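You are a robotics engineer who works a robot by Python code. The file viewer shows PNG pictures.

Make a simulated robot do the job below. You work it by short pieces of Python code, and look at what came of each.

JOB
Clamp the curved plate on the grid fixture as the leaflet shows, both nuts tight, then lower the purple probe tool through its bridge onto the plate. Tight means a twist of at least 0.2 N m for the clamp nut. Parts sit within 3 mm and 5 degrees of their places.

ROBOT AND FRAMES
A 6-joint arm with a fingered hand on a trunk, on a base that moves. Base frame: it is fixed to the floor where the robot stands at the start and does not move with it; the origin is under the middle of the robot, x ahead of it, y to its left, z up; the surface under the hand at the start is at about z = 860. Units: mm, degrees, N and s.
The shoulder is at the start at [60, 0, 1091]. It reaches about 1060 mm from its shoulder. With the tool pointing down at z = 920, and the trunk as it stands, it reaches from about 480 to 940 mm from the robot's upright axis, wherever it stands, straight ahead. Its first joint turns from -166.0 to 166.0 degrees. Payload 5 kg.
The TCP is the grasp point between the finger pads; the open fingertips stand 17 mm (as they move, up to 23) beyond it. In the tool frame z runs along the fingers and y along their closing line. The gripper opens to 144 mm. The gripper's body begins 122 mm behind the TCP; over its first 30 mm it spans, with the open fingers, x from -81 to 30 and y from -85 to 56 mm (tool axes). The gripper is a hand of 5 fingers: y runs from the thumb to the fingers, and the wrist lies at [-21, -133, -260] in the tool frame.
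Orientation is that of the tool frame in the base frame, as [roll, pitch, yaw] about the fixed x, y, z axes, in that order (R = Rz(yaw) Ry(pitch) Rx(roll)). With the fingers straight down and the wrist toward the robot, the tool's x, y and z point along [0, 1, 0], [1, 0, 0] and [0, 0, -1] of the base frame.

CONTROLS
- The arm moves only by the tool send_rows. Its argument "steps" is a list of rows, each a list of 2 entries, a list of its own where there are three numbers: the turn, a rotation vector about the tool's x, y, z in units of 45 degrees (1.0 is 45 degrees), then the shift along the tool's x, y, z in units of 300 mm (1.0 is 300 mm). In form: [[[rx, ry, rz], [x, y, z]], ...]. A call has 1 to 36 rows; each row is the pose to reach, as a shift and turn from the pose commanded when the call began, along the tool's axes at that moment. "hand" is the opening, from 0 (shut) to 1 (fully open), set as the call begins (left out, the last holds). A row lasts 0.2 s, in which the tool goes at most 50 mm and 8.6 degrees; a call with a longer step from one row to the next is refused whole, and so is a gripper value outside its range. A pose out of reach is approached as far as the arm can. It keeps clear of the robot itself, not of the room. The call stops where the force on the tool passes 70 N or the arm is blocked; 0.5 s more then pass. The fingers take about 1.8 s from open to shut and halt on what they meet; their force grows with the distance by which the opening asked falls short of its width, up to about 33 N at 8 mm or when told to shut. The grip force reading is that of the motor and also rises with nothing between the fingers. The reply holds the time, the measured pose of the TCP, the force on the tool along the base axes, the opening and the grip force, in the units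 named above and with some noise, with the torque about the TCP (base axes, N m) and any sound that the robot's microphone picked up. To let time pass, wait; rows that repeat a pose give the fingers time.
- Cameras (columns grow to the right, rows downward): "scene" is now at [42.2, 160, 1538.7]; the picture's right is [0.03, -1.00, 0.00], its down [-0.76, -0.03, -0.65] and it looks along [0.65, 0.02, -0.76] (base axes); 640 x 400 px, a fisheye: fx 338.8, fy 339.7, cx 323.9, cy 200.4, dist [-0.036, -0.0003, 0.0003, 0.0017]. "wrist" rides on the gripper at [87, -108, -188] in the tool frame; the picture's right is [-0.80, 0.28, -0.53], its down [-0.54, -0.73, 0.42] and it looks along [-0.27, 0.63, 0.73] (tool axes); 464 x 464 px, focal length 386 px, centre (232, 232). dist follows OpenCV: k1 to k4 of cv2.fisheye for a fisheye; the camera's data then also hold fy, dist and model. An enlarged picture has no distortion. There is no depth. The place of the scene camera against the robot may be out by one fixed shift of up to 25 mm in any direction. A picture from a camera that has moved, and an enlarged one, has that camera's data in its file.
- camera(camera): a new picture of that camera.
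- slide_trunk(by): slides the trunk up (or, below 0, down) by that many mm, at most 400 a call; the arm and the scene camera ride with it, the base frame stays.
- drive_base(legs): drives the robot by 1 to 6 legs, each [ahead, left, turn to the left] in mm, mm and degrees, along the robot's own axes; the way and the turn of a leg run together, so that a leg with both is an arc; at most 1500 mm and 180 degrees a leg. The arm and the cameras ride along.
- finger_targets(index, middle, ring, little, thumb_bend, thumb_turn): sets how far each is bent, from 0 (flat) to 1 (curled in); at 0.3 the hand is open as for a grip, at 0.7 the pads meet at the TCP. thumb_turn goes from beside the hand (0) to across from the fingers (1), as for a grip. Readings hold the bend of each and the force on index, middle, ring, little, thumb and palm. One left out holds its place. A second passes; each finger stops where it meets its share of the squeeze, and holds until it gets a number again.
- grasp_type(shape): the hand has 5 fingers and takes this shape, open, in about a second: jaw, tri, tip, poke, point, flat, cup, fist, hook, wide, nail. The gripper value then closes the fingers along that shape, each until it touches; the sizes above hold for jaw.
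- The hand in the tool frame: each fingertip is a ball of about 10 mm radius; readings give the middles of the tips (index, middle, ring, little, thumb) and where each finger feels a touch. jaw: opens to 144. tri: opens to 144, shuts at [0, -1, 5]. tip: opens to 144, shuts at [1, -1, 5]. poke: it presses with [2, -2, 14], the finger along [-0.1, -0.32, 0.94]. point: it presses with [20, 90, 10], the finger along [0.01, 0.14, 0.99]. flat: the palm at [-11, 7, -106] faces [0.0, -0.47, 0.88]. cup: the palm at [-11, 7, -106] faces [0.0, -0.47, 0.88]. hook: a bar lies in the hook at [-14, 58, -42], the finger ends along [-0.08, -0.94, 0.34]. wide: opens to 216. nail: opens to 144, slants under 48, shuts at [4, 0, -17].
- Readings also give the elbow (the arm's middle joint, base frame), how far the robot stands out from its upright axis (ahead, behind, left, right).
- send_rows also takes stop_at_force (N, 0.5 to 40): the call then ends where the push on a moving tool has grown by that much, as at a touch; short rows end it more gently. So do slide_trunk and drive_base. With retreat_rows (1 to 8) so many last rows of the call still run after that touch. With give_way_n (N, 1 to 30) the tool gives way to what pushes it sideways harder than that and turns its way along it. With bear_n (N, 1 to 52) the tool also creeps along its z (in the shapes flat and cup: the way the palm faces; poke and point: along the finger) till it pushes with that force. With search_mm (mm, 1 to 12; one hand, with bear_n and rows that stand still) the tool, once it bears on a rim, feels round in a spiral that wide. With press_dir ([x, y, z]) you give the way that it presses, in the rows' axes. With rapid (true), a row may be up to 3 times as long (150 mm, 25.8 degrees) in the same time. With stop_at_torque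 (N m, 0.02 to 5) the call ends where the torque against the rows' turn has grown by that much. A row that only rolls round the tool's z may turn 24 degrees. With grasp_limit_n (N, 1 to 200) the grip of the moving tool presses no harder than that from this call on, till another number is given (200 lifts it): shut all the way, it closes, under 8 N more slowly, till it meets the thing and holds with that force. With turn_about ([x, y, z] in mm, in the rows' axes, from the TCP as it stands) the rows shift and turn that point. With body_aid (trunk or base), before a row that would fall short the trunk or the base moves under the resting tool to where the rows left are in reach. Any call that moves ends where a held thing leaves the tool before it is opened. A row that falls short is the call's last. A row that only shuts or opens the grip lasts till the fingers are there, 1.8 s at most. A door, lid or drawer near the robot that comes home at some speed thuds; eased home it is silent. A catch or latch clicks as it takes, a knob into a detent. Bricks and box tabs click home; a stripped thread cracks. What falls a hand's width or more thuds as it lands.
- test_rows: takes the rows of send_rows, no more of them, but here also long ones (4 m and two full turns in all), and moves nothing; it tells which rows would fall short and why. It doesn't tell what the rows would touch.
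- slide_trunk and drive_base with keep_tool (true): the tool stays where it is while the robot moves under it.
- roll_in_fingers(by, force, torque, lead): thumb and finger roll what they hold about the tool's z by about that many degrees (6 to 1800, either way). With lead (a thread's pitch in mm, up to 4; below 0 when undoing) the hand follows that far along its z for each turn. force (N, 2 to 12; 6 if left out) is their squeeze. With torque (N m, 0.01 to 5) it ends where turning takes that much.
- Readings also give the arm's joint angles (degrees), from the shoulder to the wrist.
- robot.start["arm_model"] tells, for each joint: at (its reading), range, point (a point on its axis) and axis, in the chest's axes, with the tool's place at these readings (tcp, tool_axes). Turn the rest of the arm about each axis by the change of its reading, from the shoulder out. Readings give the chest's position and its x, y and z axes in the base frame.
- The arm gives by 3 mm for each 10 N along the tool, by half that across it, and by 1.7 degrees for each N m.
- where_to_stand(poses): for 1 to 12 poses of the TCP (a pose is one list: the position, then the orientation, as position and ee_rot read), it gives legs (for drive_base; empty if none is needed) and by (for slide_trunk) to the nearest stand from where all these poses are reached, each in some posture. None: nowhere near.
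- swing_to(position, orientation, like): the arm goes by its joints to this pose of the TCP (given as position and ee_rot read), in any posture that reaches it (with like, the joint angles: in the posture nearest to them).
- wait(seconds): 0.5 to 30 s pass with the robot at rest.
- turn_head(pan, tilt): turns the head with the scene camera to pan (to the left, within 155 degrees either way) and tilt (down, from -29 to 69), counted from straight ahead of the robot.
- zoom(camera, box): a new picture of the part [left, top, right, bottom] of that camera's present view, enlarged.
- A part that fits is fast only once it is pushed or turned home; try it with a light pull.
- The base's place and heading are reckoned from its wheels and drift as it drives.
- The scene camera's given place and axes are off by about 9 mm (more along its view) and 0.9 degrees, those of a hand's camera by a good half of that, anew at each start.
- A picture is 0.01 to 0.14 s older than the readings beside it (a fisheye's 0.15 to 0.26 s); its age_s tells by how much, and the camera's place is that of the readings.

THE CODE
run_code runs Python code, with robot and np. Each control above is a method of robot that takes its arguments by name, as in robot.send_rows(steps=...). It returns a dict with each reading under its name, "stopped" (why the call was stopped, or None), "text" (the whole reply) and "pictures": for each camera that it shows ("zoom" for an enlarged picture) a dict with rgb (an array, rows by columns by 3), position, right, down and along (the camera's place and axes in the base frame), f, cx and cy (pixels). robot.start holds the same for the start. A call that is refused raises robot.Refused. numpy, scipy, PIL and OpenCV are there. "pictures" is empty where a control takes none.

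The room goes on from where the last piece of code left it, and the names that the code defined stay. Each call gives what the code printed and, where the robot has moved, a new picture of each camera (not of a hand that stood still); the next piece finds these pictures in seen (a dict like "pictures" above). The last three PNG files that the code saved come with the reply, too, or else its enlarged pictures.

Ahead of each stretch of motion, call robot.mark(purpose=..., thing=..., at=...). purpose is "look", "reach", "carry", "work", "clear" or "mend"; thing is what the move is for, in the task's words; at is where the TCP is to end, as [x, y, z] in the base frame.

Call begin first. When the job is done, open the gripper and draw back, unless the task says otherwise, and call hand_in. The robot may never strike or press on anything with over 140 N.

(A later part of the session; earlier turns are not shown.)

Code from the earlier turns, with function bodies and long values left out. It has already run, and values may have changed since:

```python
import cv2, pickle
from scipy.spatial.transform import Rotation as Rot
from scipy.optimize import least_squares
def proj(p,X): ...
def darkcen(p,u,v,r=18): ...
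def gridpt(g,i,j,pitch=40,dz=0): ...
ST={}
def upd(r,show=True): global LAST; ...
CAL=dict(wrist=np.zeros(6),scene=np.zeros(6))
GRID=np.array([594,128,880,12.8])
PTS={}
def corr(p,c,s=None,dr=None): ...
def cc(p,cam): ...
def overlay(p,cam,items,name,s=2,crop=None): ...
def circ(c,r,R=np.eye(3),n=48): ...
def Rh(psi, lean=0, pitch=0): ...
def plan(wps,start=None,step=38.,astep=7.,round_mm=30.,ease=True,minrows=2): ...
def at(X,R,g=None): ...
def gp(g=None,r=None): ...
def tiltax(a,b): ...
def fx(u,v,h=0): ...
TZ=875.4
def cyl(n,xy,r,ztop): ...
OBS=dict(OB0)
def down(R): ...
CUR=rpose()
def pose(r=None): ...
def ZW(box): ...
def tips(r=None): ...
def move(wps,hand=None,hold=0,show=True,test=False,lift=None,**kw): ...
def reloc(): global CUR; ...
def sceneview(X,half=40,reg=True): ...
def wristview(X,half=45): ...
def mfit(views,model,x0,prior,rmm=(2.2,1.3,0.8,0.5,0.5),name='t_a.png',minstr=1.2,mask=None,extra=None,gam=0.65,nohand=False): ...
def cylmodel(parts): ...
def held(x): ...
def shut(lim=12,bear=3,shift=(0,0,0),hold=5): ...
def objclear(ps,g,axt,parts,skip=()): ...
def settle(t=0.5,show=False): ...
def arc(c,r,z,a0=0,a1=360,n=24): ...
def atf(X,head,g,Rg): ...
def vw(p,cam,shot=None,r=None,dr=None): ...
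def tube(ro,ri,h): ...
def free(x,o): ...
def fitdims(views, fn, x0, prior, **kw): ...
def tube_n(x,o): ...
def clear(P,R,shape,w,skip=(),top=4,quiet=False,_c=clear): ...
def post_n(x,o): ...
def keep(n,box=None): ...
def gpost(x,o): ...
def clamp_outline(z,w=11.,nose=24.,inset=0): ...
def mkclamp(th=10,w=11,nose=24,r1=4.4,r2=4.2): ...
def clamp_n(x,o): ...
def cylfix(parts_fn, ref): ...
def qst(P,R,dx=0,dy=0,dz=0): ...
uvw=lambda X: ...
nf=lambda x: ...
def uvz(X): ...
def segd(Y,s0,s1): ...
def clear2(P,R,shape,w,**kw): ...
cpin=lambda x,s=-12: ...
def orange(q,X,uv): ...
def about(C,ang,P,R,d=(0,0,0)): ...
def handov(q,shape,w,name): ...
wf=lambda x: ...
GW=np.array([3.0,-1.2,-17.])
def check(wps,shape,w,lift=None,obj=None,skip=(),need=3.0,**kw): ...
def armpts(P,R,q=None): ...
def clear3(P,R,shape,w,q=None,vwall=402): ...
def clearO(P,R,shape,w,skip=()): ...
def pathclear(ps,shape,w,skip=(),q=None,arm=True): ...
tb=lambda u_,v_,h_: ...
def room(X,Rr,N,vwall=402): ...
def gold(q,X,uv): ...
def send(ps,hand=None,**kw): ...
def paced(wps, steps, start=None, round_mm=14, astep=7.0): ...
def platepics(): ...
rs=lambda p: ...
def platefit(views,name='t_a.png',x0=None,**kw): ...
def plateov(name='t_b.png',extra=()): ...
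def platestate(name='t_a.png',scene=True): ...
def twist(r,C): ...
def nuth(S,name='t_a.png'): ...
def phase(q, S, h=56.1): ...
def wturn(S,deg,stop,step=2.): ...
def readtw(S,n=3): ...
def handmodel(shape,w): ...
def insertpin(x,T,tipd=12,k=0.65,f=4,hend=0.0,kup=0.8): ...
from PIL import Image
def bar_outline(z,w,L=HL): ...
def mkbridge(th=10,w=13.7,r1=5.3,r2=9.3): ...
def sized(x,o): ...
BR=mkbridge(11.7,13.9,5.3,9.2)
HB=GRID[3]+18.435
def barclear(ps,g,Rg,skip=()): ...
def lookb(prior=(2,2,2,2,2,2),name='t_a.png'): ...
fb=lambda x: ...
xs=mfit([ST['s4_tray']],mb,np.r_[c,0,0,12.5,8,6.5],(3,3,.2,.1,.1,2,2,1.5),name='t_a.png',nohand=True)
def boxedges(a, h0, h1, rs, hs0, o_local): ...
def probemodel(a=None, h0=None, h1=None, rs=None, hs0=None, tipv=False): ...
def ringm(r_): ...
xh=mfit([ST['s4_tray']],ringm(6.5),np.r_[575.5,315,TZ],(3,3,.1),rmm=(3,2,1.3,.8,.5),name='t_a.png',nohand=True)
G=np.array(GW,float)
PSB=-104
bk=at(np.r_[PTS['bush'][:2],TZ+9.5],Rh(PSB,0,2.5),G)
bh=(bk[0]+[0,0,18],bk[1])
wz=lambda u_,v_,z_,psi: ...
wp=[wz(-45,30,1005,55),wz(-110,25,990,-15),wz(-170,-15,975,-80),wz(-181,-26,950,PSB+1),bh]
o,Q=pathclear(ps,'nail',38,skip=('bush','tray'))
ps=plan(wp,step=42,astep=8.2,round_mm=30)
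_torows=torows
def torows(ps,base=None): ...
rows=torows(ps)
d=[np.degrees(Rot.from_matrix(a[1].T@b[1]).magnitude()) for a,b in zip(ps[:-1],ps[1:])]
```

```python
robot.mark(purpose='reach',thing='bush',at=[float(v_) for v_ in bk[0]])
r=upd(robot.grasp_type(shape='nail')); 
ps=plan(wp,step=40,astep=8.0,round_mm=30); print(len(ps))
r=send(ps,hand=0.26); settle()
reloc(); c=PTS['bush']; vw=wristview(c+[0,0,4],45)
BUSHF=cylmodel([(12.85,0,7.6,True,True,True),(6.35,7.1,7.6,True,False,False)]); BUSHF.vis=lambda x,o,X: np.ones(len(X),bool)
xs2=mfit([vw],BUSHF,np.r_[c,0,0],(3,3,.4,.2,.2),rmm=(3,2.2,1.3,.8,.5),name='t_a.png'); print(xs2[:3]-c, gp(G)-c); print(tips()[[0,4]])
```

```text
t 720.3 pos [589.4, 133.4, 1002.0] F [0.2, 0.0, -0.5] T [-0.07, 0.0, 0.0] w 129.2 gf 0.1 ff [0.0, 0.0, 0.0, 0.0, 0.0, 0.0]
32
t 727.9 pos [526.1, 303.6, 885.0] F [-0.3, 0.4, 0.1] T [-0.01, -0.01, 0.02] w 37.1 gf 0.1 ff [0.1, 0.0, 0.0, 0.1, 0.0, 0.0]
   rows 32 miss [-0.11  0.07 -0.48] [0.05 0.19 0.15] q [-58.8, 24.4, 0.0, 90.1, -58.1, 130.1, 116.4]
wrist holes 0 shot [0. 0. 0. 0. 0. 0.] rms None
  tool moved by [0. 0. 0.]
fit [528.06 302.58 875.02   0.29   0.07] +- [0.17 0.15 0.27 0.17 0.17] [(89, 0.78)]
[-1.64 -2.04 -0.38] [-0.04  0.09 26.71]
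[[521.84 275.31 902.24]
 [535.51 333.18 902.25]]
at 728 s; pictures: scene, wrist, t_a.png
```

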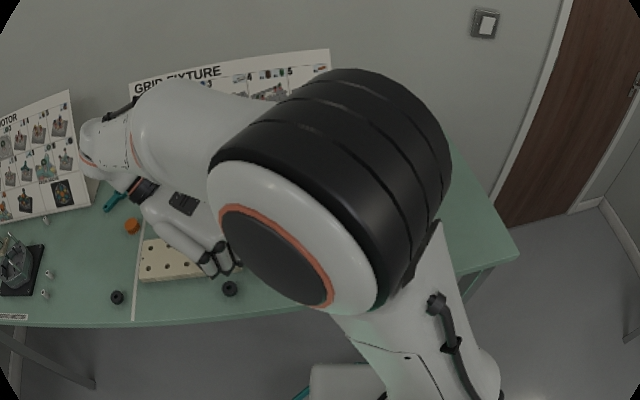

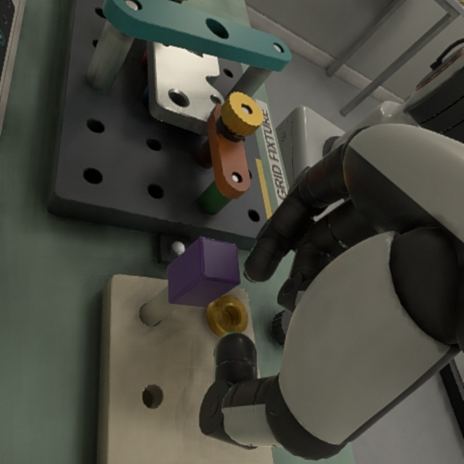

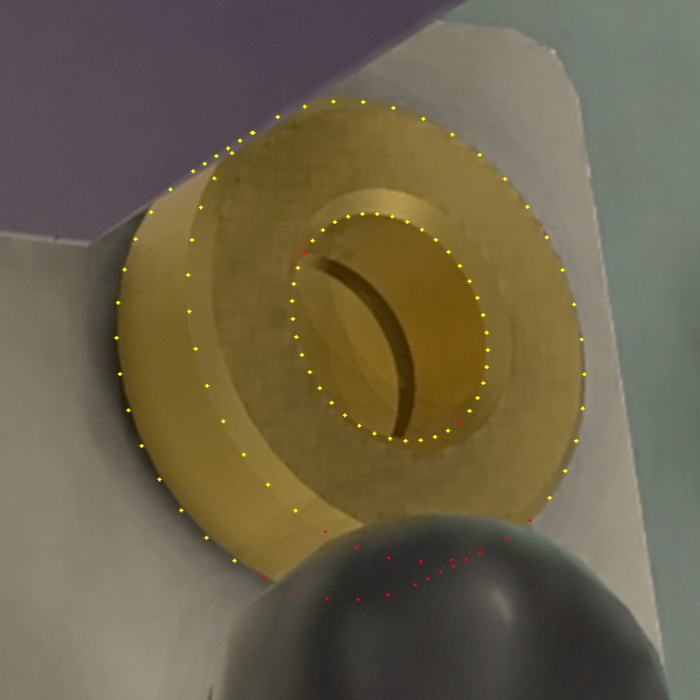

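```python
CUR0=CUR; CUR=(CUR[0]+[1.6,2.0,0.3],CUR[1]); reloc(); reloc(); print(CUR[0]-CUR0[0])
vw=wristview(c+[0,0,4],45); xs2=mfit([vw],BUSHF,np.r_[c,0,0],(3,3,.4,.2,.2),rmm=(3,2.2,1.3,.8,.5),name=None); print(xs2[:3]-c, gp(G)-c)
p=ZW([30,10,290,270]); overlay(p,'wrist',[(np.array([gridpt(GRID,i,j)]),(255,255,0),f'{i}{j}') for i in range(6) for j in range(4)],'t_a.png')
```

```text
wrist holes 0 shot [0. 0. 0. 0. 0. 0.] rms None
  tool moved by [0. 0. 0.]
wrist holes 0 shot [0. 0. 0. 0. 0. 0.] rms None
  tool moved by [0. 0. 0.]
[1.6 2.  0.3]
fit [529.53 304.43 875.1    0.21   0.05] +- [0.17 0.15 0.26 0.17 0.17] [(89, 0.74)]
[-0.17 -0.19 -0.3 ] [ 1.56  2.09 27.01]
at 728 s; pictures: t_a.png
```

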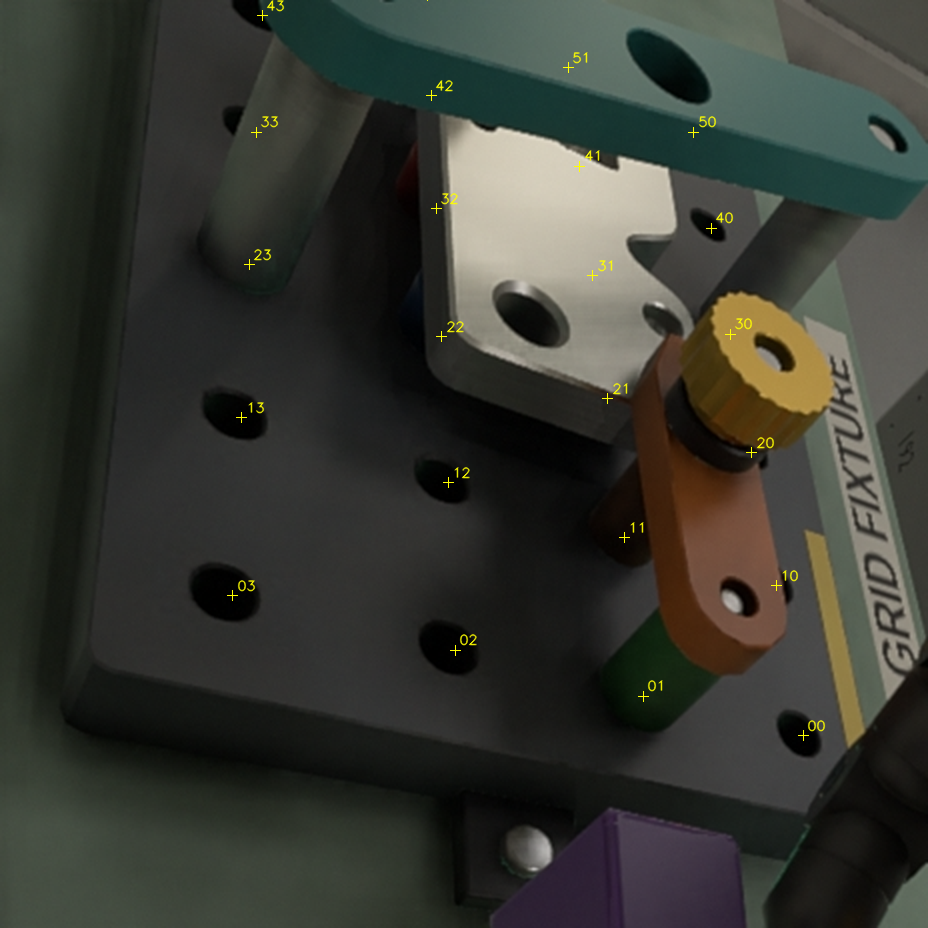

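```python
def reloc2(keys,boxes):
    global CUR
    obs=[]
    for b_ in boxes:
        p=ZW(b_); q=cc(p,'wrist'); h={}; H,W=p['rgb'].shape[:2]
        for k in keys:
            X=gridpt(GRID,*k); uv=proj(q,X)[0]; rp=max(cv2.fitEllipse(proj(q,circ(X,5.1)).astype(np.float32))[1])/2; rr=int(rp*1.8)+3
            if not(rr<uv[0]<W-rr and rr<uv[1]<H-rr): continue
            c_,ax=darkcen(p,*uv,rr); c_,ax=darkcen(p,*c_,rr); h[k]=c_
        obs.append((p,h))
    def res(s):
        o=[s/np.array([3,3,3,.15,.15,.15])]
        for p,h in obs:
            if h: o.append(((proj(corr(p,CAL['wrist'],s),np.array([gridpt(GRID,*k) for k in h]))-np.array(list(h.values())))/0.5).ravel())
        return np.concatenate(o)
    r=least_squares(res,np.zeros(6),loss='soft_l1',f_scale=2); s=r.x; print([list(h) for _,h in obs],s,np.abs(r.fun[6:]).max()*0.5)
    q0=cc(obs[0][0],'wrist'); dR=cv2.Rodrigues(np.radians(s[3:]))[0]; P,R=pose(); CUR=(q0['position']+s[:3]+dR@(P-q0['position']),dR@R); print('  tool moved by',CUR[0]-P)
reloc2([(0,3),(1,3),(0,2),(1,2),(0,0),(4,0)],[[60,40,290,270]])
print(CUR[0]-CUR0[0])
vw=wristview(c+[0,0,4],45); xs2=mfit([vw],BUSHF,np.r_[c,0,0],(3,3,.4,.2,.2),rmm=(3,2.2,1.3,.8,.5),name=None); print(xs2[:3]-c, gp(G)-xs2[:3])
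vw=wristview(c+[0,0,4],45); xs3=mfit([vw],BUSHF,np.r_[c,0,0],(3,3,3,.2,.2),rmm=(3,2.2,1.3,.8,.5),name=None); print(xs3[:3]-c, gp(G)-xs3[:3])
```

```text
[[(0, 3), (1, 3), (0, 2), (1, 2), (0, 0), (4, 0)]] [-1.29 -0.42 -0.68 -0.01  0.04  0.05] 32.88627641960636
  tool moved by [-1.34 -0.55 -0.58]
[ 0.26  1.45 -0.28]
fit [528.39 304.06 874.83   0.24   0.  ] +- [0.17 0.15 0.26 0.17 0.17] [(88, 0.7)]
[-1.31 -0.57 -0.57] [ 1.54  2.12 27.  ]
fit [527.94 303.68 874.09   0.31   0.05] +- [0.22 0.19 0.35 0.18 0.18] [(90, 0.67)]
[-1.76 -0.95 -1.31] [ 2.    2.5  27.73]
at 728 s; pictures: 1185_zoom.png, 1186_zoom.png, 1187_zoom.png
```

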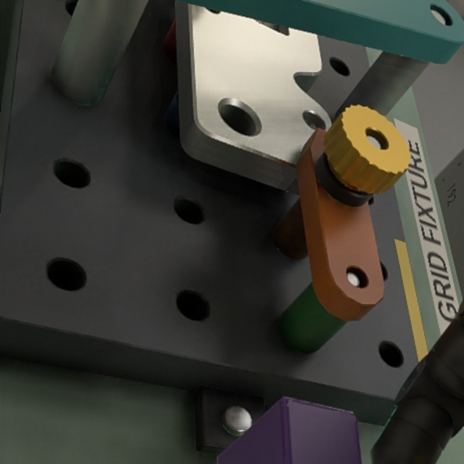

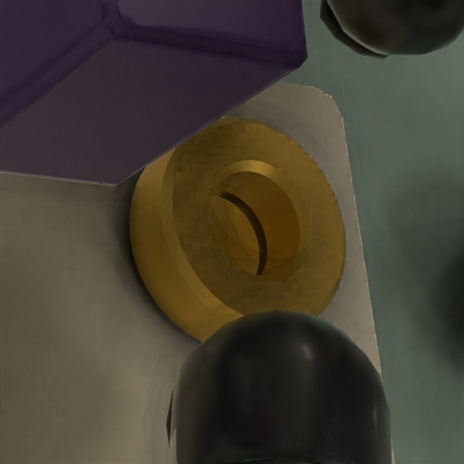

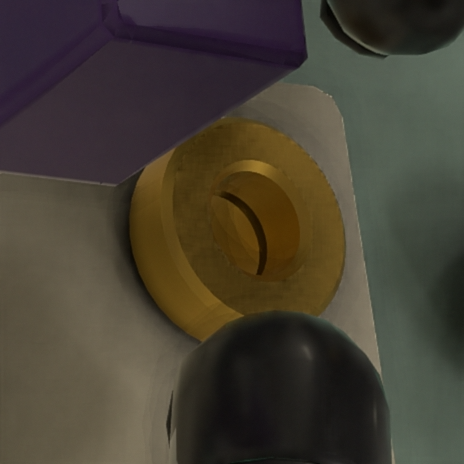

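```python
G=np.array([3.3,-1.1,-17]); Rk=Rh(PSB,0,3); g0=gp(G); xy=g0[:2]+0.85*(xs2[:2]-g0[:2])
r=move([at(np.r_[xy,xs2[2]+17],Rk,G),at(np.r_[xy,xs2[2]+9.6],Rk,G)],step=5,round_mm=1,stop_at_force=3)
vw=wristview(xs2[:3]+[0,0,4],45); xs3=mfit([vw],BUSHF,np.r_[xs2[:3],0,0],(3,3,.4,.2,.2),rmm=(3,2.2,1.3,.8,.5),name='t_a.png'); print(gp(G)-xs3[:3],held(xs3)[0]); print(r['fingertips'][0],r['fingertips'][4])
```

```text
t 730.2 pos [525.3, 302.6, 870.1] F [0.8, -0.1, 0.4] T [-0.02, -0.01, 0.01] w 37.1 gf 0.1 ff [0.0, 0.1, 0.1, 0.1, 0.5, 0.0]
   | touch: [-, -, -, -, [1.4, -31.7, -6.5]]
   | stopped in row 6: the force on the tool changed by as much as was asked; the commanded pose now lies on the row's line, as far along as the tool got
   rows 6 miss [ 0.32 -0.62  2.59] [ 0.05  0.19 -0.2 ] q [-58.8, 25.5, 0.0, 90.8, -56.6, 127.9, 118.7]
fit [528.02 302.63 874.84   0.13   0.07] +- [0.16 0.13 0.23 0.16 0.16] [(98, 0.76)]
[ 1.03  1.07 12.17] [ 2.61 -0.45 -4.77]
[2.4, 29.2, -15.8] [1.9, -30.2, -18.4]
at 730 s; pictures: scene, wrist, t_a.png
```

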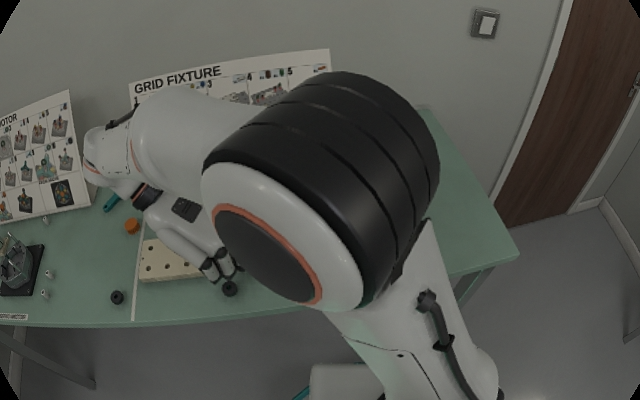

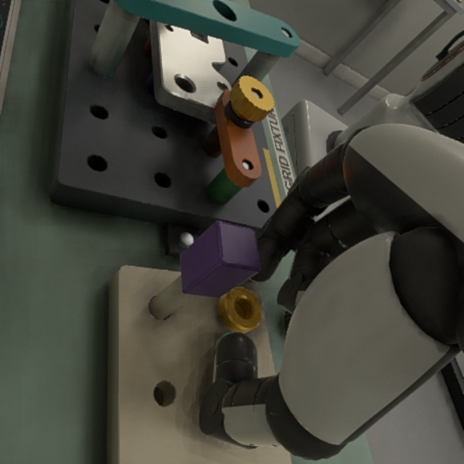

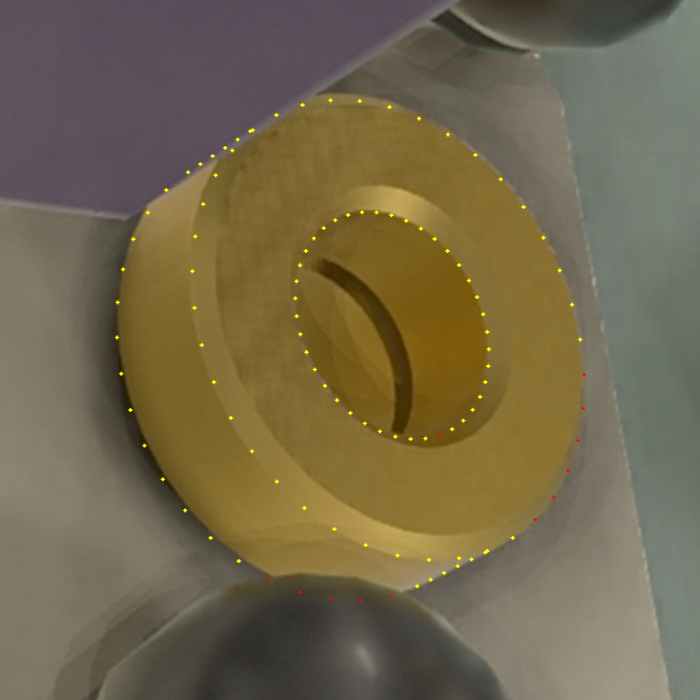

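```python
Rk=Rh(PSB,0,2); g0=gp(G)
r=move([at(g0+[-0.3,-0.3,-1.3],Rk,G)],minrows=2,bear_n=3,press_dir=down(pose()[1]))
r=shut(lim=12,bear=3,hold=3); print(r['fingertips'][0],r['fingertips'][4])
if r['gripper_width']>15 and min(r['finger forces'][0],r['finger forces'][4])>3:
    robot.mark(purpose='carry',thing='bush',at=[float(v_) for v_ in fx(0,0,58)])
    r=move([],lift=[1.5,3.5,6]); print(r['fingertips'][0],r['fingertips'][4])
    c1=gp([2.6,-0.7,-5.5]); vw=wristview(c1+[0,0,2],45); xs4=mfit([vw],BUSHF,np.r_[c1,0,0],(2,2,1.5,4,4),rmm=(3,2.2,1.3,.8,.5),name='t_a.png'); print(xs4[:3]-xs3[:3],held(xs4)[0])
```

```text
t 731.2 pos [525.1, 302.7, 869.6] F [0.0, 0.1, 4.1] T [0.04, -0.04, 0.03] w 37.1 gf 0.0 ff [0.0, 0.1, 0.1, 0.0, 3.6, 0.1]
   | touch: [-, -, -, -, [2.5, -28.8, -6.5]]
   rows 2 miss [-0.03  0.14  0.84] [-0.   -0.41 -0.1 ] q [-58.9, 24.6, 0.0, 91.9, -55.4, 125.9, 120.3]
t 732.7 pos [525.3, 301.0, 869.6] F [0.4, -0.8, 3.4] T [0.01, -0.02, -0.05] w 19.9 gf 12.1 ff [8.9, 0.0, 0.0, 0.0, 9.1, 0.0]
   | mean force: [-0.14, -0.21, 2.65]
   | touch: [[3.8, 10.6, -14.3], -, -, -, [3.8, -15.4, -13.7]]
   rows 4 miss [ 0.2 -1.7  0. ] [-0.07  0.12 -0.2 ] q [-59.0, 24.7, 0.0, 91.9, -55.5, 126.0, 120.3]
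[4.3, 18.5, -17.6] [2.9, -23.1, -17.9]
t 733.8 pos [526.2, 301.1, 874.5] F [0.7, 1.2, -0.3] T [0.01, 0.01, -0.02] w 17.9 gf 12.0 ff [8.7, 0.0, 0.0, 0.0, 8.3, 0.0]
   | touch: [[3.0, 10.4, -9.1], -, -, -, [2.0, -15.5, -8.4]]
   rows 3 miss [ 0.45  0.05 -0.55] [0. 0. 0.] q [-58.9, 24.3, 0.0, 91.6, -56.2, 127.0, 119.4]
[4.4, 17.1, -15.9] [2.9, -23.1, -17.9]
fit [527.89 300.8  876.28   3.28  -2.02] +- [0.29 0.24 0.43 0.35 0.51] [(70, 0.6)]
[-0.12 -1.83  1.45] [ 2.14 -0.25 -1.23]
at 734 s; pictures: scene, wrist, t_a.png
```

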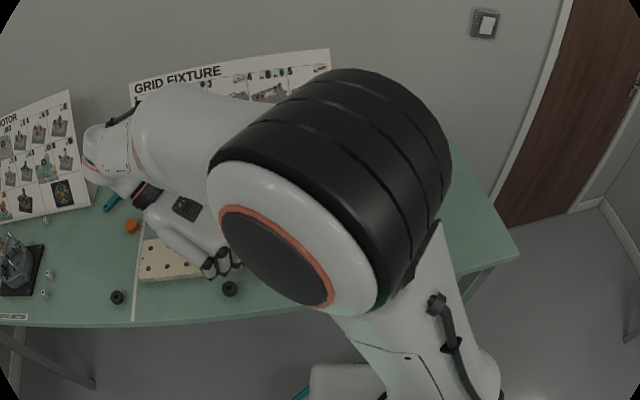

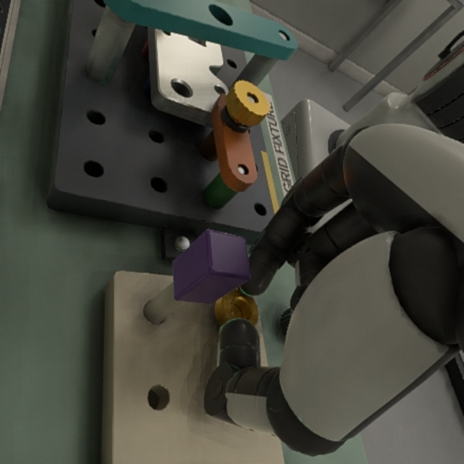

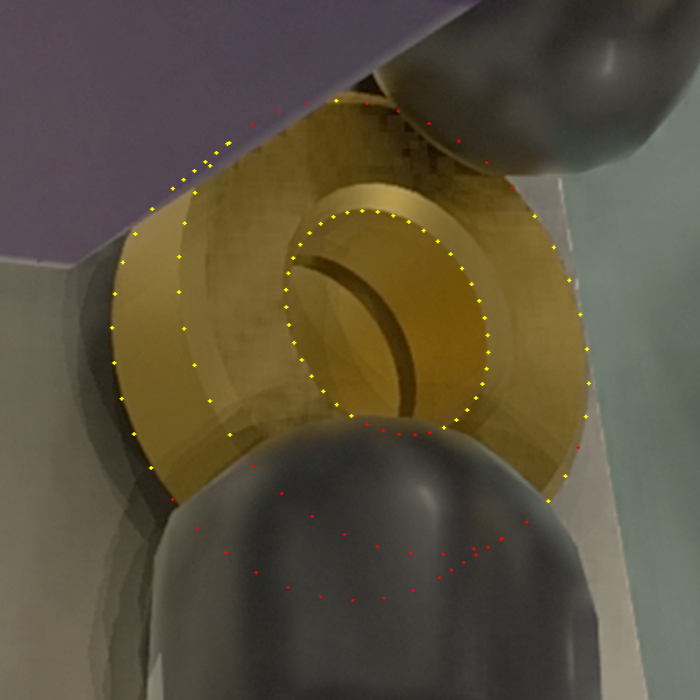

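```python
g4=held(xs4)[0]
r=move([],lift=[1.5,3.5,5]); print(r['fingertips'][0],r['fingertips'][4])
c1=gp(g4); vw=wristview(c1+[0,0,2],45); xs5=mfit([vw],BUSHF,np.r_[c1,0,0],(2,2,1.5,4,4),rmm=(3,2.2,1.3,.8,.5),name='t_a.png'); print(xs5[:3]-xs3[:3],held(xs5)[0])
r=settle(1.0,True)
c1=gp(g4); vw=wristview(c1+[0,0,2],45); xs5=mfit([vw],BUSHF,np.r_[c1,0,0],(2,2,1.5,4,4),rmm=(3,2.2,1.3,.8,.5),name=None); print(xs5[:3]-xs3[:3],held(xs5)[0])
```

```text
t 734.7 pos [526.4, 300.8, 880.4] F [0.8, 0.0, -0.5] T [0.03, 0.02, 0.0] w 17.8 gf 11.6 ff [8.7, 0.1, 0.0, 0.0, 8.6, 0.1]
   | touch: [[3.4, 10.9, -9.2], -, -, -, [1.9, -15.5, -9.2]]
   rows 3 miss [ 0.33 -0.12  0.17] [0. 0. 0.] q [-58.9, 24.1, 0.0, 91.1, -56.9, 128.2, 118.6]
[4.4, 17.1, -15.9] [2.9, -23.1, -17.9]
fit [527.37 299.82 880.05   3.77  -1.42] +- [0.28 0.26 0.43 0.33 0.52] [(73, 0.42)]
[-0.65 -2.81  5.21] [1.53 0.75 0.21]
t 735.7 pos [526.9, 300.7, 880.6] F [0.1, 0.1, -0.2] T [0.02, 0.02, 0.0] w 17.8 gf 12.8 ff [8.7, 0.0, 0.0, 0.0, 8.6, 0.1]
   | mean force: [0.07, -0.08, -0.37]
   | touch: [[2.5, 11.3, -8.8], -, -, -, [2.0, -15.3, -8.7]]
fit [527.57 299.59 879.96   3.98  -1.56] +- [0.29 0.26 0.44 0.35 0.54] [(74, 0.63)]
[-0.44 -3.04  5.12] [1.35 0.9  0.49]
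at 736 s; pictures: scene, wrist, t_a.png
```

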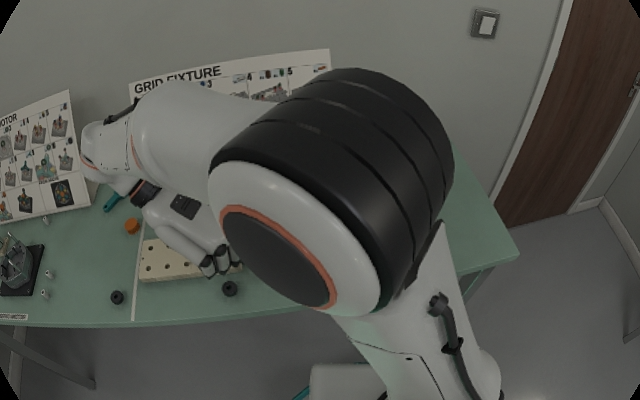

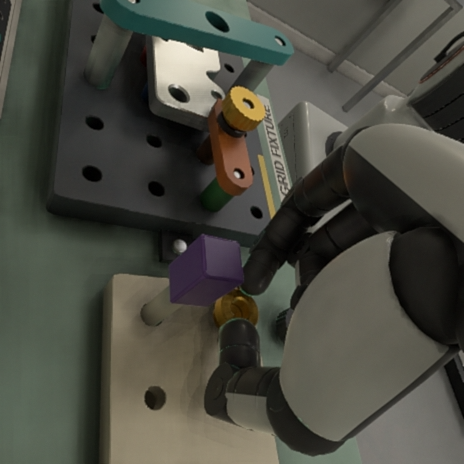

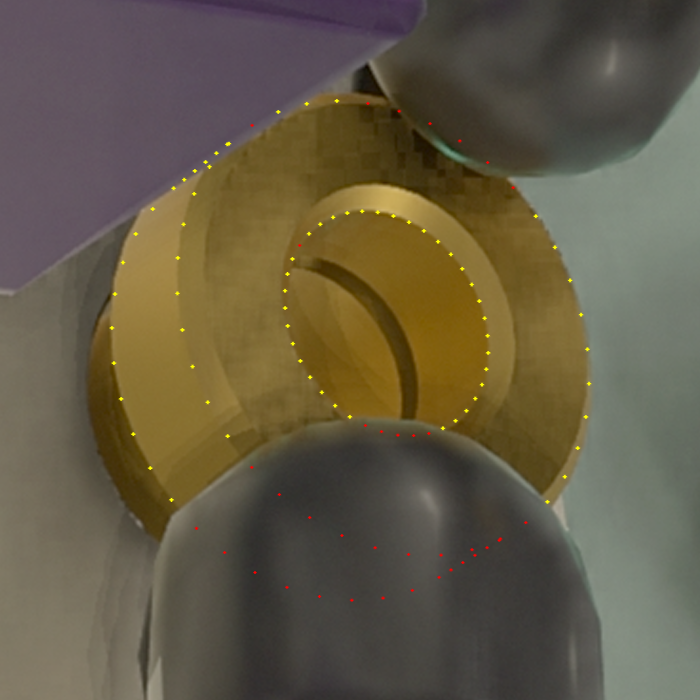

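```python
def bushmodel(shank=None,rs=8.8,ro=13.0):
    def m(x,o):
        ax=tiltax(x[3],x[4]); e=o-x[:3]; e=e-(e@ax)*ax; e/=np.linalg.norm(e); n=np.cross(ax,e); Xs=[];Ts=[]
        def ring(r_,h,a0,a1,k):
            t=np.radians(np.linspace(a0,a1,k)); Xs.append(x[:3]+h*ax+r_*(np.cos(t)[:,None]*e+np.sin(t)[:,None]*n)); Ts.append(-np.sin(t)[:,None]*e+np.cos(t)[:,None]*n)
        ring(ro-1,8,-80,80,14); ring(ro,7,-80,80,14); ring(ro,1,-80,80,14)
        ring(ro-0.5,7.75,110,250,14); ring(7.3,8,95,265,12); ring(6.3,7,100,260,12)
        for s_ in (1,-1): Xs.append(x[:3]+np.linspace(1.5,6.5,4)[:,None]*ax+s_*ro*n); Ts.append(np.tile(ax,(4,1)))
        if shank:
            ring(rs,-shank,-85,85,16)
            for s_ in (1,-1): Xs.append(x[:3]+np.linspace(-shank+.5,-2,6)[:,None]*ax+s_*rs*n); Ts.append(np.tile(ax,(6,1)))
        return np.concatenate(Xs),np.concatenate(Ts)
    def vis(x,o,X):
        ax=tiltax(x[3],x[4]); d=o-X; d/=np.linalg.norm(d,axis=1)[:,None]; S=X[:,None]+d[:,None]*np.arange(1.5,40,0.7)[None,:,None]-x[:3]; h=S@ax; rad=np.linalg.norm(S-h[...,None]*ax,axis=2)
        return ~(((rad<ro-0.3)&(h>0.2)&(h<7.5)).any(1)&((X-x[:3])@ax<0))
    m.vis=vis; return m
BUSH0=bushmodel()
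xq=mfit([ST['s4_tray']],BUSH0,np.r_[PTS['bush'],0,0],(2,2,.2,.1,.1),rmm=(1.3,.8,.5,.4),name='t_c.png',nohand=True)
vw=wristview(c1+[0,0,0],45); xs5=mfit([vw],BUSH0,np.r_[gp([2.2,-.4,-1.5]),0,0],(2,2,2,4,4),rmm=(1.3,.8,.5,.4),name='t_a.png'); print(xs5[:3]-xs3[:3],held(xs5))
im=(255*(vw['rgb']/255.)**0.6).astype(np.uint8); Image.fromarray(im).resize((928,928),Image.BICUBIC).save('t_b.png')
```

```text
fit [530.03 304.86 875.39   0.02   0.01] +- [0.13 0.09 0.2  0.1  0.1 ] [(88, 0.22)]
fit [528.71 300.14 881.97   1.78  -0.41] +- [0.56 0.45 0.8  0.55 0.62] [(49, 0.53)]
[ 0.69 -2.49  7.13] (array([ 2.32,  0.16, -1.54]), array([ 0.04,  0.03, -1.  ]))
at 736 s; pictures: t_c.png, t_a.png, t_b.png
```

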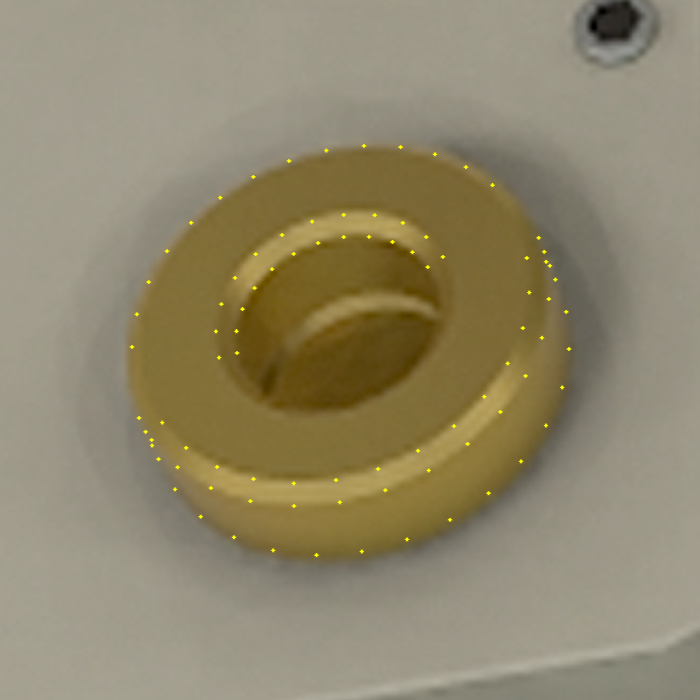

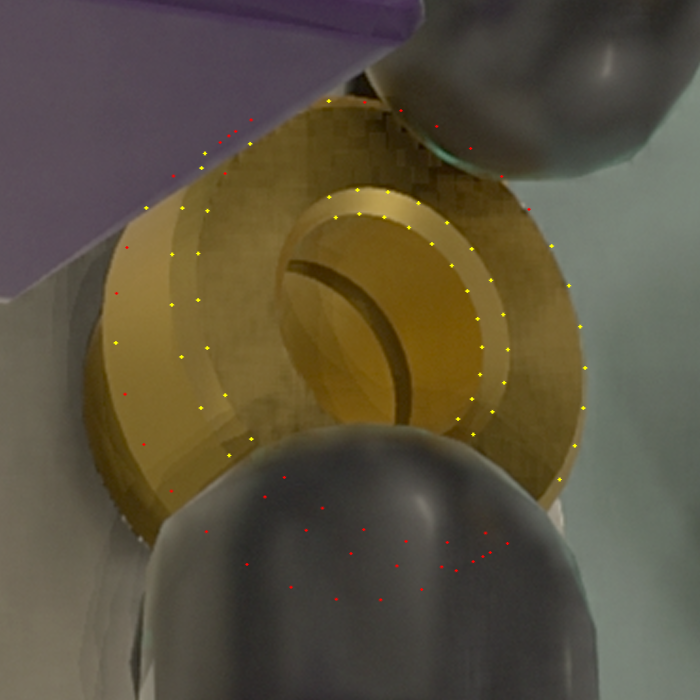

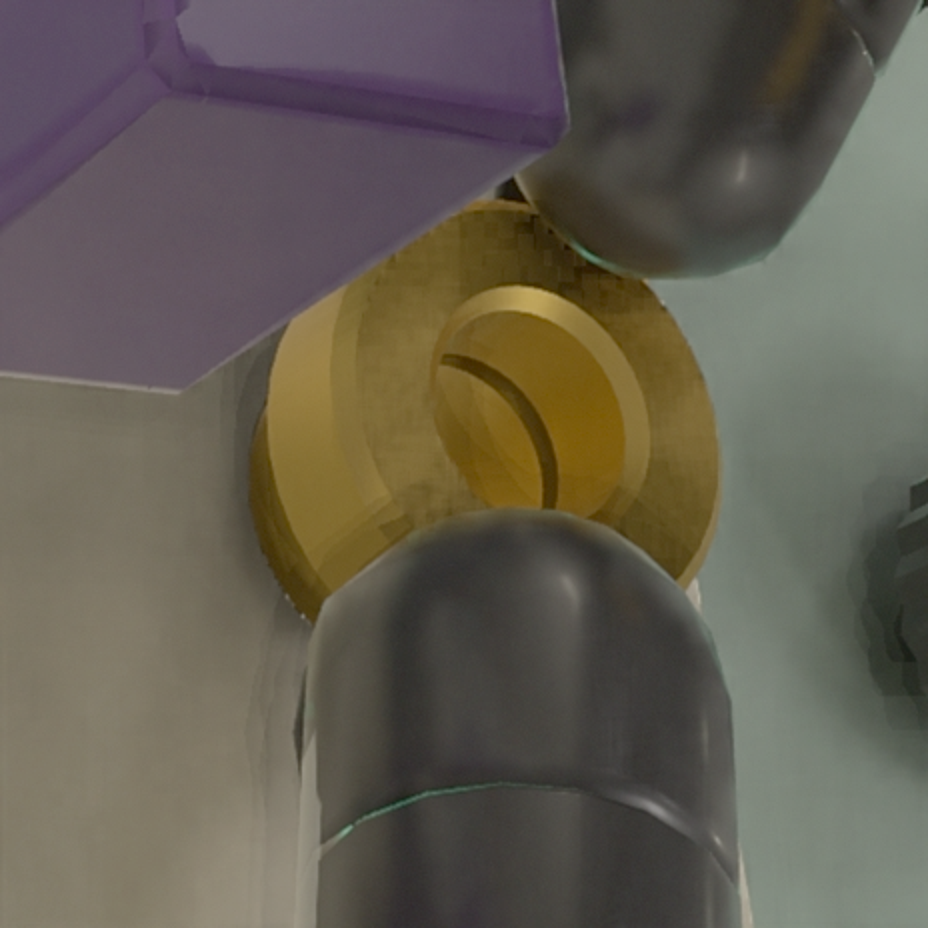

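```python
OBS.pop('bush',None)
gb=np.array([3.2,-1.8,-4.3]); axb=pose()[1].T@np.array([0,0,1.]); PSP=85
TBU=fx(0,0,63.9); TBU[:2]+=[-0.2,0]
wz=lambda u_,v_,z_,psi: at(np.r_[fx(u_,v_)[:2],z_],Rh(psi,0,2),gb)
u0,v0=uvw(gp(gb)); print(u0,v0,gp(gb))
wp=[wz(u0,v0,903,PSB),wz(u0+2,v0-8,955,PSB+4),wz(-150,-5,975,-62),wz(-85,28,980,8),wz(-12,5,976,74),at(TBU+[0,0,24],Rh(PSP,0,2),gb),at(TBU+[0,0,17],Rh(PSP,0,2),gb)]
ps=plan(wp,step=8,astep=1.5,round_mm=14); o,Q=pathclear(ps,'nail',20,skip=('tray',)); print(o[:6],len(ps)); print(Q.min(0).round(),Q.max(0).round(),Q[-1].round())
print(objclear(ps[4:],gb,axb,[(13,0),(9,-12)],('tray',)))
ps=paced(wp,[4,8,14,24,36,38],round_mm=14,astep=8.0); print(len(ps), robot.test_rows(steps=torows(ps[:36]))['text'].split('\n')[0]); print(np.round([np.r_[uvw(P_+R_@gb),(P_+R_@gb)[2]] for P_,R_ in ps],1))
```

```text
-178.21687935004644 -23.565726753637033 [530.05 301.92 884.66]
[(16.1, 'probe', 'th0', 0), (19.0, 'bridge', 'th0', 135), (43.2, 'nutL', 'th0', 95), (56.3, 'table', 'mid1', 0), (85.7, 'grid', 'cam0', 0), (102.4, 'gridfoot', 'th0', 0)] 136
[ -63.  -26.   88.  -71.   41. -119.    0.] [ -5.  24. 132.  22. 140. 118.   0.] [  -5.  -12.  123.   20.   80. -119.    0.]
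(4.9, 'bridge___')
30 every row is in reach
[[-178.2  -23.6  889.2]
 [-178.2  -23.7  896.6]
 [-177.9  -24.8  910. ]
 [-177.   -28.3  933.7]
 [-173.5  -28.7  957.1]
 [-168.3  -23.3  961.1]
 [-162.9  -17.8  965.2]
 [-157.6  -12.5  969.2]
 [-152.4   -7.3  973.2]
 [-146.    -2.8  975.3]
 [-139.1    0.8  975.9]
 [-132.     4.6  976.4]
 [-125.     8.1  977. ]
 [-117.8   11.8  977.5]
 [-110.7   15.4  978.1]
 [-103.3   19.   978.6]
 [ -96.1   22.6  979.2]
 [ -88.8   26.1  979.7]
 [ -80.7   26.5  979.8]
 [ -72.4   23.7  979.3]
 [ -63.8   20.8  978.8]
 [ -55.4   18.1  978.4]
 [ -46.7   15.3  977.9]
 [ -38.3   12.7  977.4]
 [ -29.8   10.2  977. ]
 [ -21.     7.6  976.5]
 [ -12.5    5.   975.6]
 [  -5.6    2.2  971.4]
 [  -1.2    0.3  966.8]
 [  -0.    -0.2  960.4]]
at 736 s; pictures: scene, wrist
```

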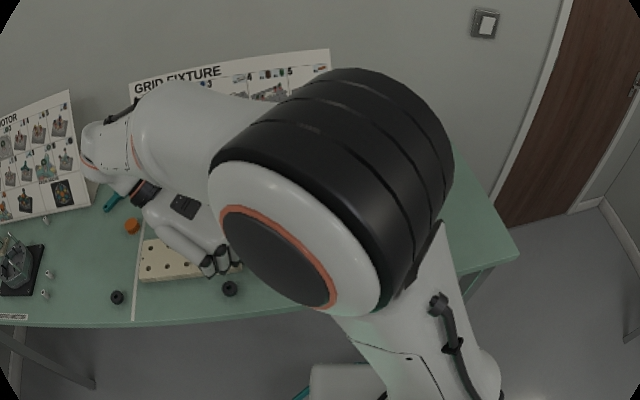

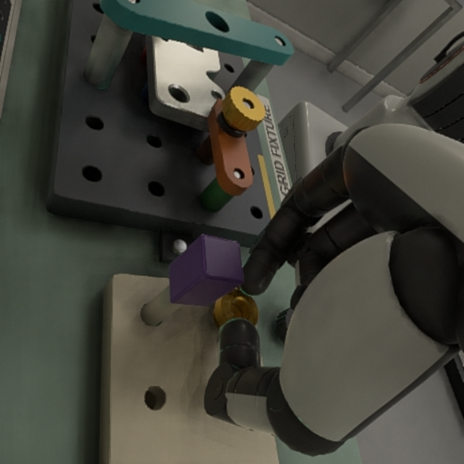

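```python
wp=[wz(u0,v0,903,PSB),wz(u0+2,v0-8,953,PSB+5),wz(-150,-5,975,-62),wz(-85,28,980,8),wz(-14,5,977,73),at(TBU+[0,0,25],Rh(PSP,0,2),gb),at(TBU+[0,0,18.5],Rh(PSP,0,2),gb)]
ps=paced(wp,[3,6,11,18,24,32,36],round_mm=14,astep=8.0); print(len(ps))
r=send(ps); r=settle(0.5,True); print(r['fingertips'][0],r['fingertips'][4])
reloc(); c1=gp(gb); vs=[wristview(c1,50),sceneview(c1+[0,0,-6],30)]
xu=mfit(vs,BUSH0,np.r_[c1,0,0],(2,2,2,5,5),rmm=(2.2,1.3,.8,.5,.4),name='t_a.png'); print(xu[:3]-TBU,held(xu))
im=(255*(vs[1]['rgb']/255.)**0.7).astype(np.uint8); Image.fromarray(im).resize((1000,1000),Image.BICUBIC).save('t_b.png')
```

```text
31
t 742.4 pos [597.0, 135.7, 957.8] F [-0.5, -0.5, -0.7] T [-0.01, 0.01, 0.0] w 16.6 gf 11.5 ff [9.5, 0.1, 0.0, 0.0, 9.3, 0.1]
   | touch: [[3.0, 12.1, -7.8], -, -, -, [2.5, -14.3, -7.4]]
   rows 31 miss [0.35 0.23 0.05] [ 0.19 -0.07  0.1 ] q [-5.2, -11.9, 0.0, 122.9, 19.6, 80.0, -119.2]
t 742.9 pos [596.9, 135.7, 957.8] F [0.0, 0.6, -1.0] T [-0.04, -0.01, -0.01] w 16.6 gf 12.1 ff [9.4, 0.0, 0.0, 0.0, 9.1, 0.1]
   | mean force: [-0.18, -0.05, 0.03]
   | touch: [[3.1, 11.0, -8.0], -, -, -, [2.3, -13.3, -8.1]]
[4.3, 17.6, -14.7] [3.3, -21.8, -17.2]
wrist holes 6 shot [-0.19  0.94 -0.22  0.03  0.01  0.09] rms 0.155
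  tool moved by [-0.4   1.17 -0.19]
scene holes 1 shot [-0.13  0.38 -0.04  0.09  0.04  0.08] rms 0.035
fit [592.73 135.83 960.53  -2.02   2.86] +- [0.06 0.07 0.09 0.25 0.41] [(55, 0.26), (75, 0.24)]
[-0.21  2.25 17.09] (array([ 3.55, -1.11, -2.99]), array([ 0.04,  0.09, -1.  ]))
at 743 s; pictures: scene, wrist, t_a.png, t_b.png
```

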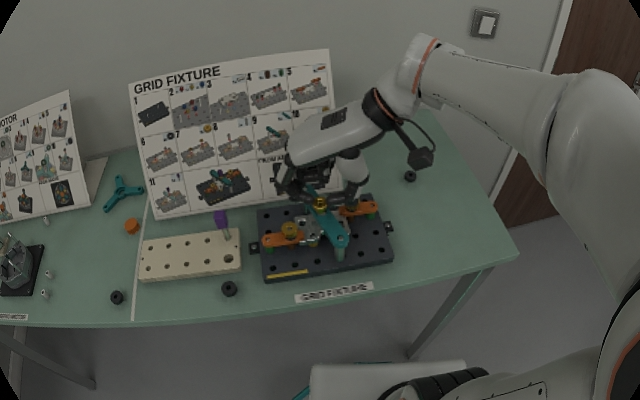

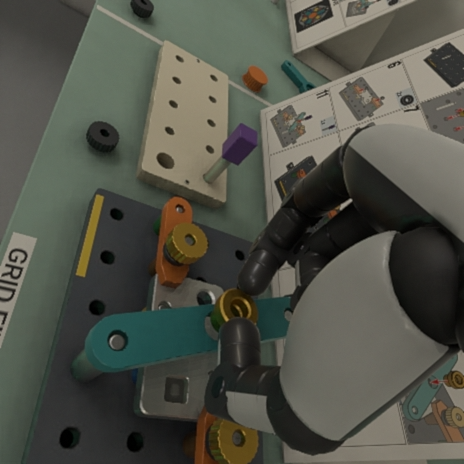

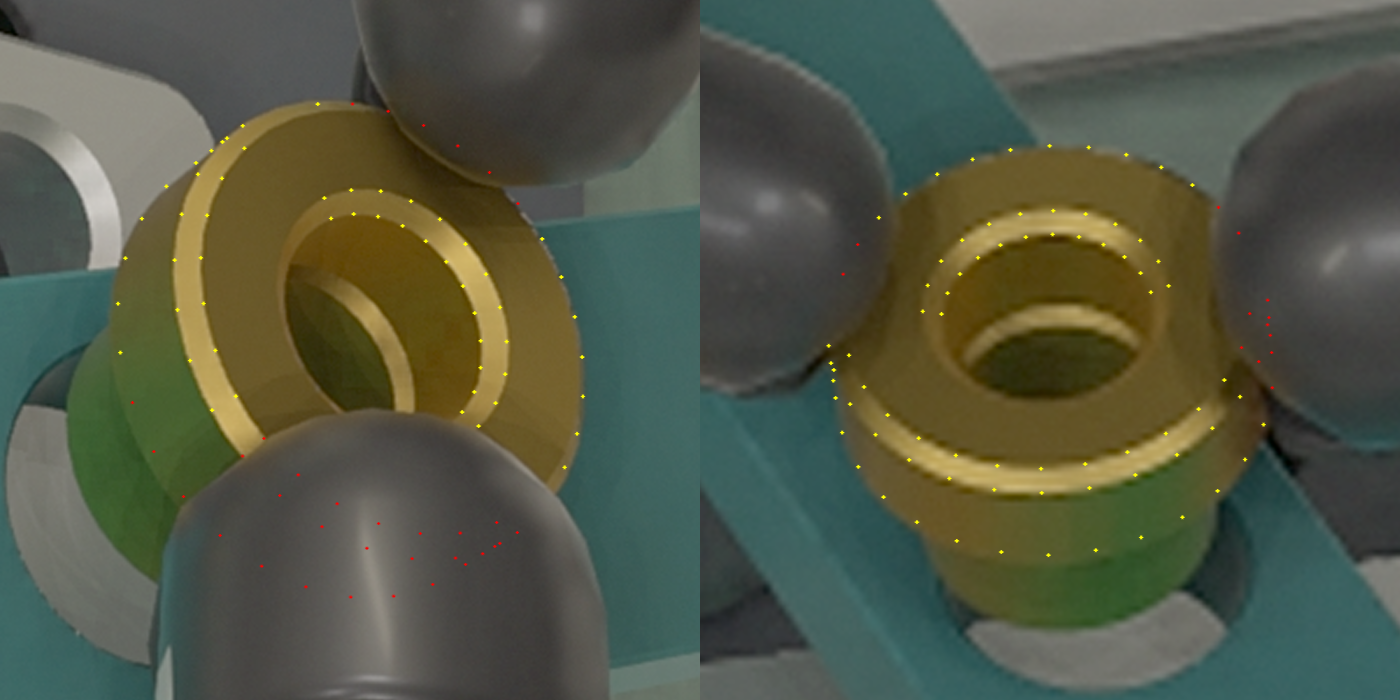

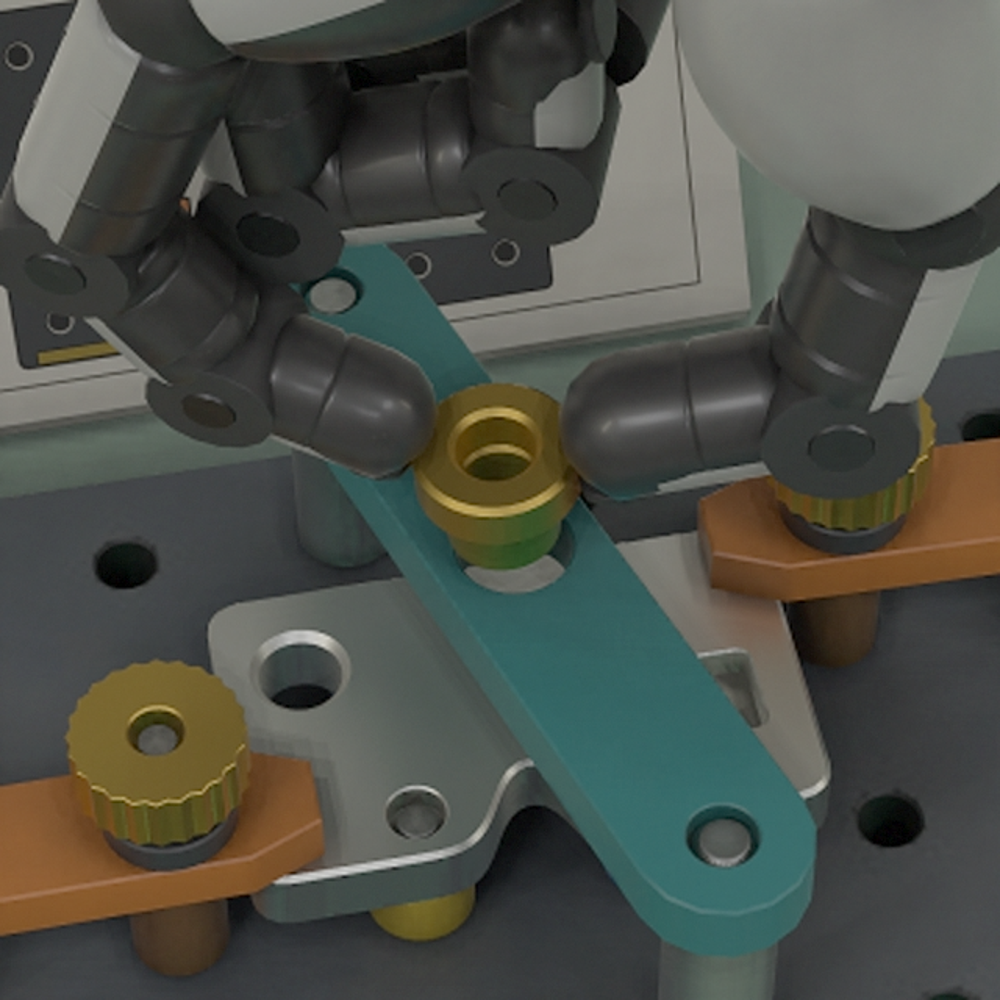

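```python
def bs(x,o): return bushmodel(x[5],x[6])(x[:5],o)
bs.vis=lambda x,o,X: bushmodel(x[5],x[6]).vis(x[:5],o,X)
xv=mfit(vs,bs,np.r_[xu,12,8.8],(1,1,1,3,3,2,.6),rmm=(1.3,1,.8,.5,.4),name='t_a.png')
vh=[wristview(fx(8,-24,64),110),sceneview(fx(0,0,60),70)]
xh=mfit(vh,BR,np.r_[fx(0,0,51.9),0,0,HB],(1,1,1,.3,.3,.5),rmm=(1.3,.8,.5,.4),name='t_b.png'); print(xh[:3]-fx(0,0),xh[5]-HB)
```

```text
fit [592.74 135.81 960.54  -2.18   2.99  12.04   8.9 ] +- [0.06 0.05 0.08 0.21 0.25 0.18 0.1 ] [(65, 0.25), (90, 0.24)]
scene holes 8 shot [-0.63  0.47  0.68  0.08  0.06  0.06] rms 0.145
fit [592.96 133.53 931.6    0.25  -0.02  31.31] +- [0.07 0.06 0.11 0.15 0.22 0.05] [(86, 0.27), (143, 0.25)]
[-0.18 -0.05 52.06] -0.13950017649233715
at 743 s; pictures: t_a.png, t_b.png
```

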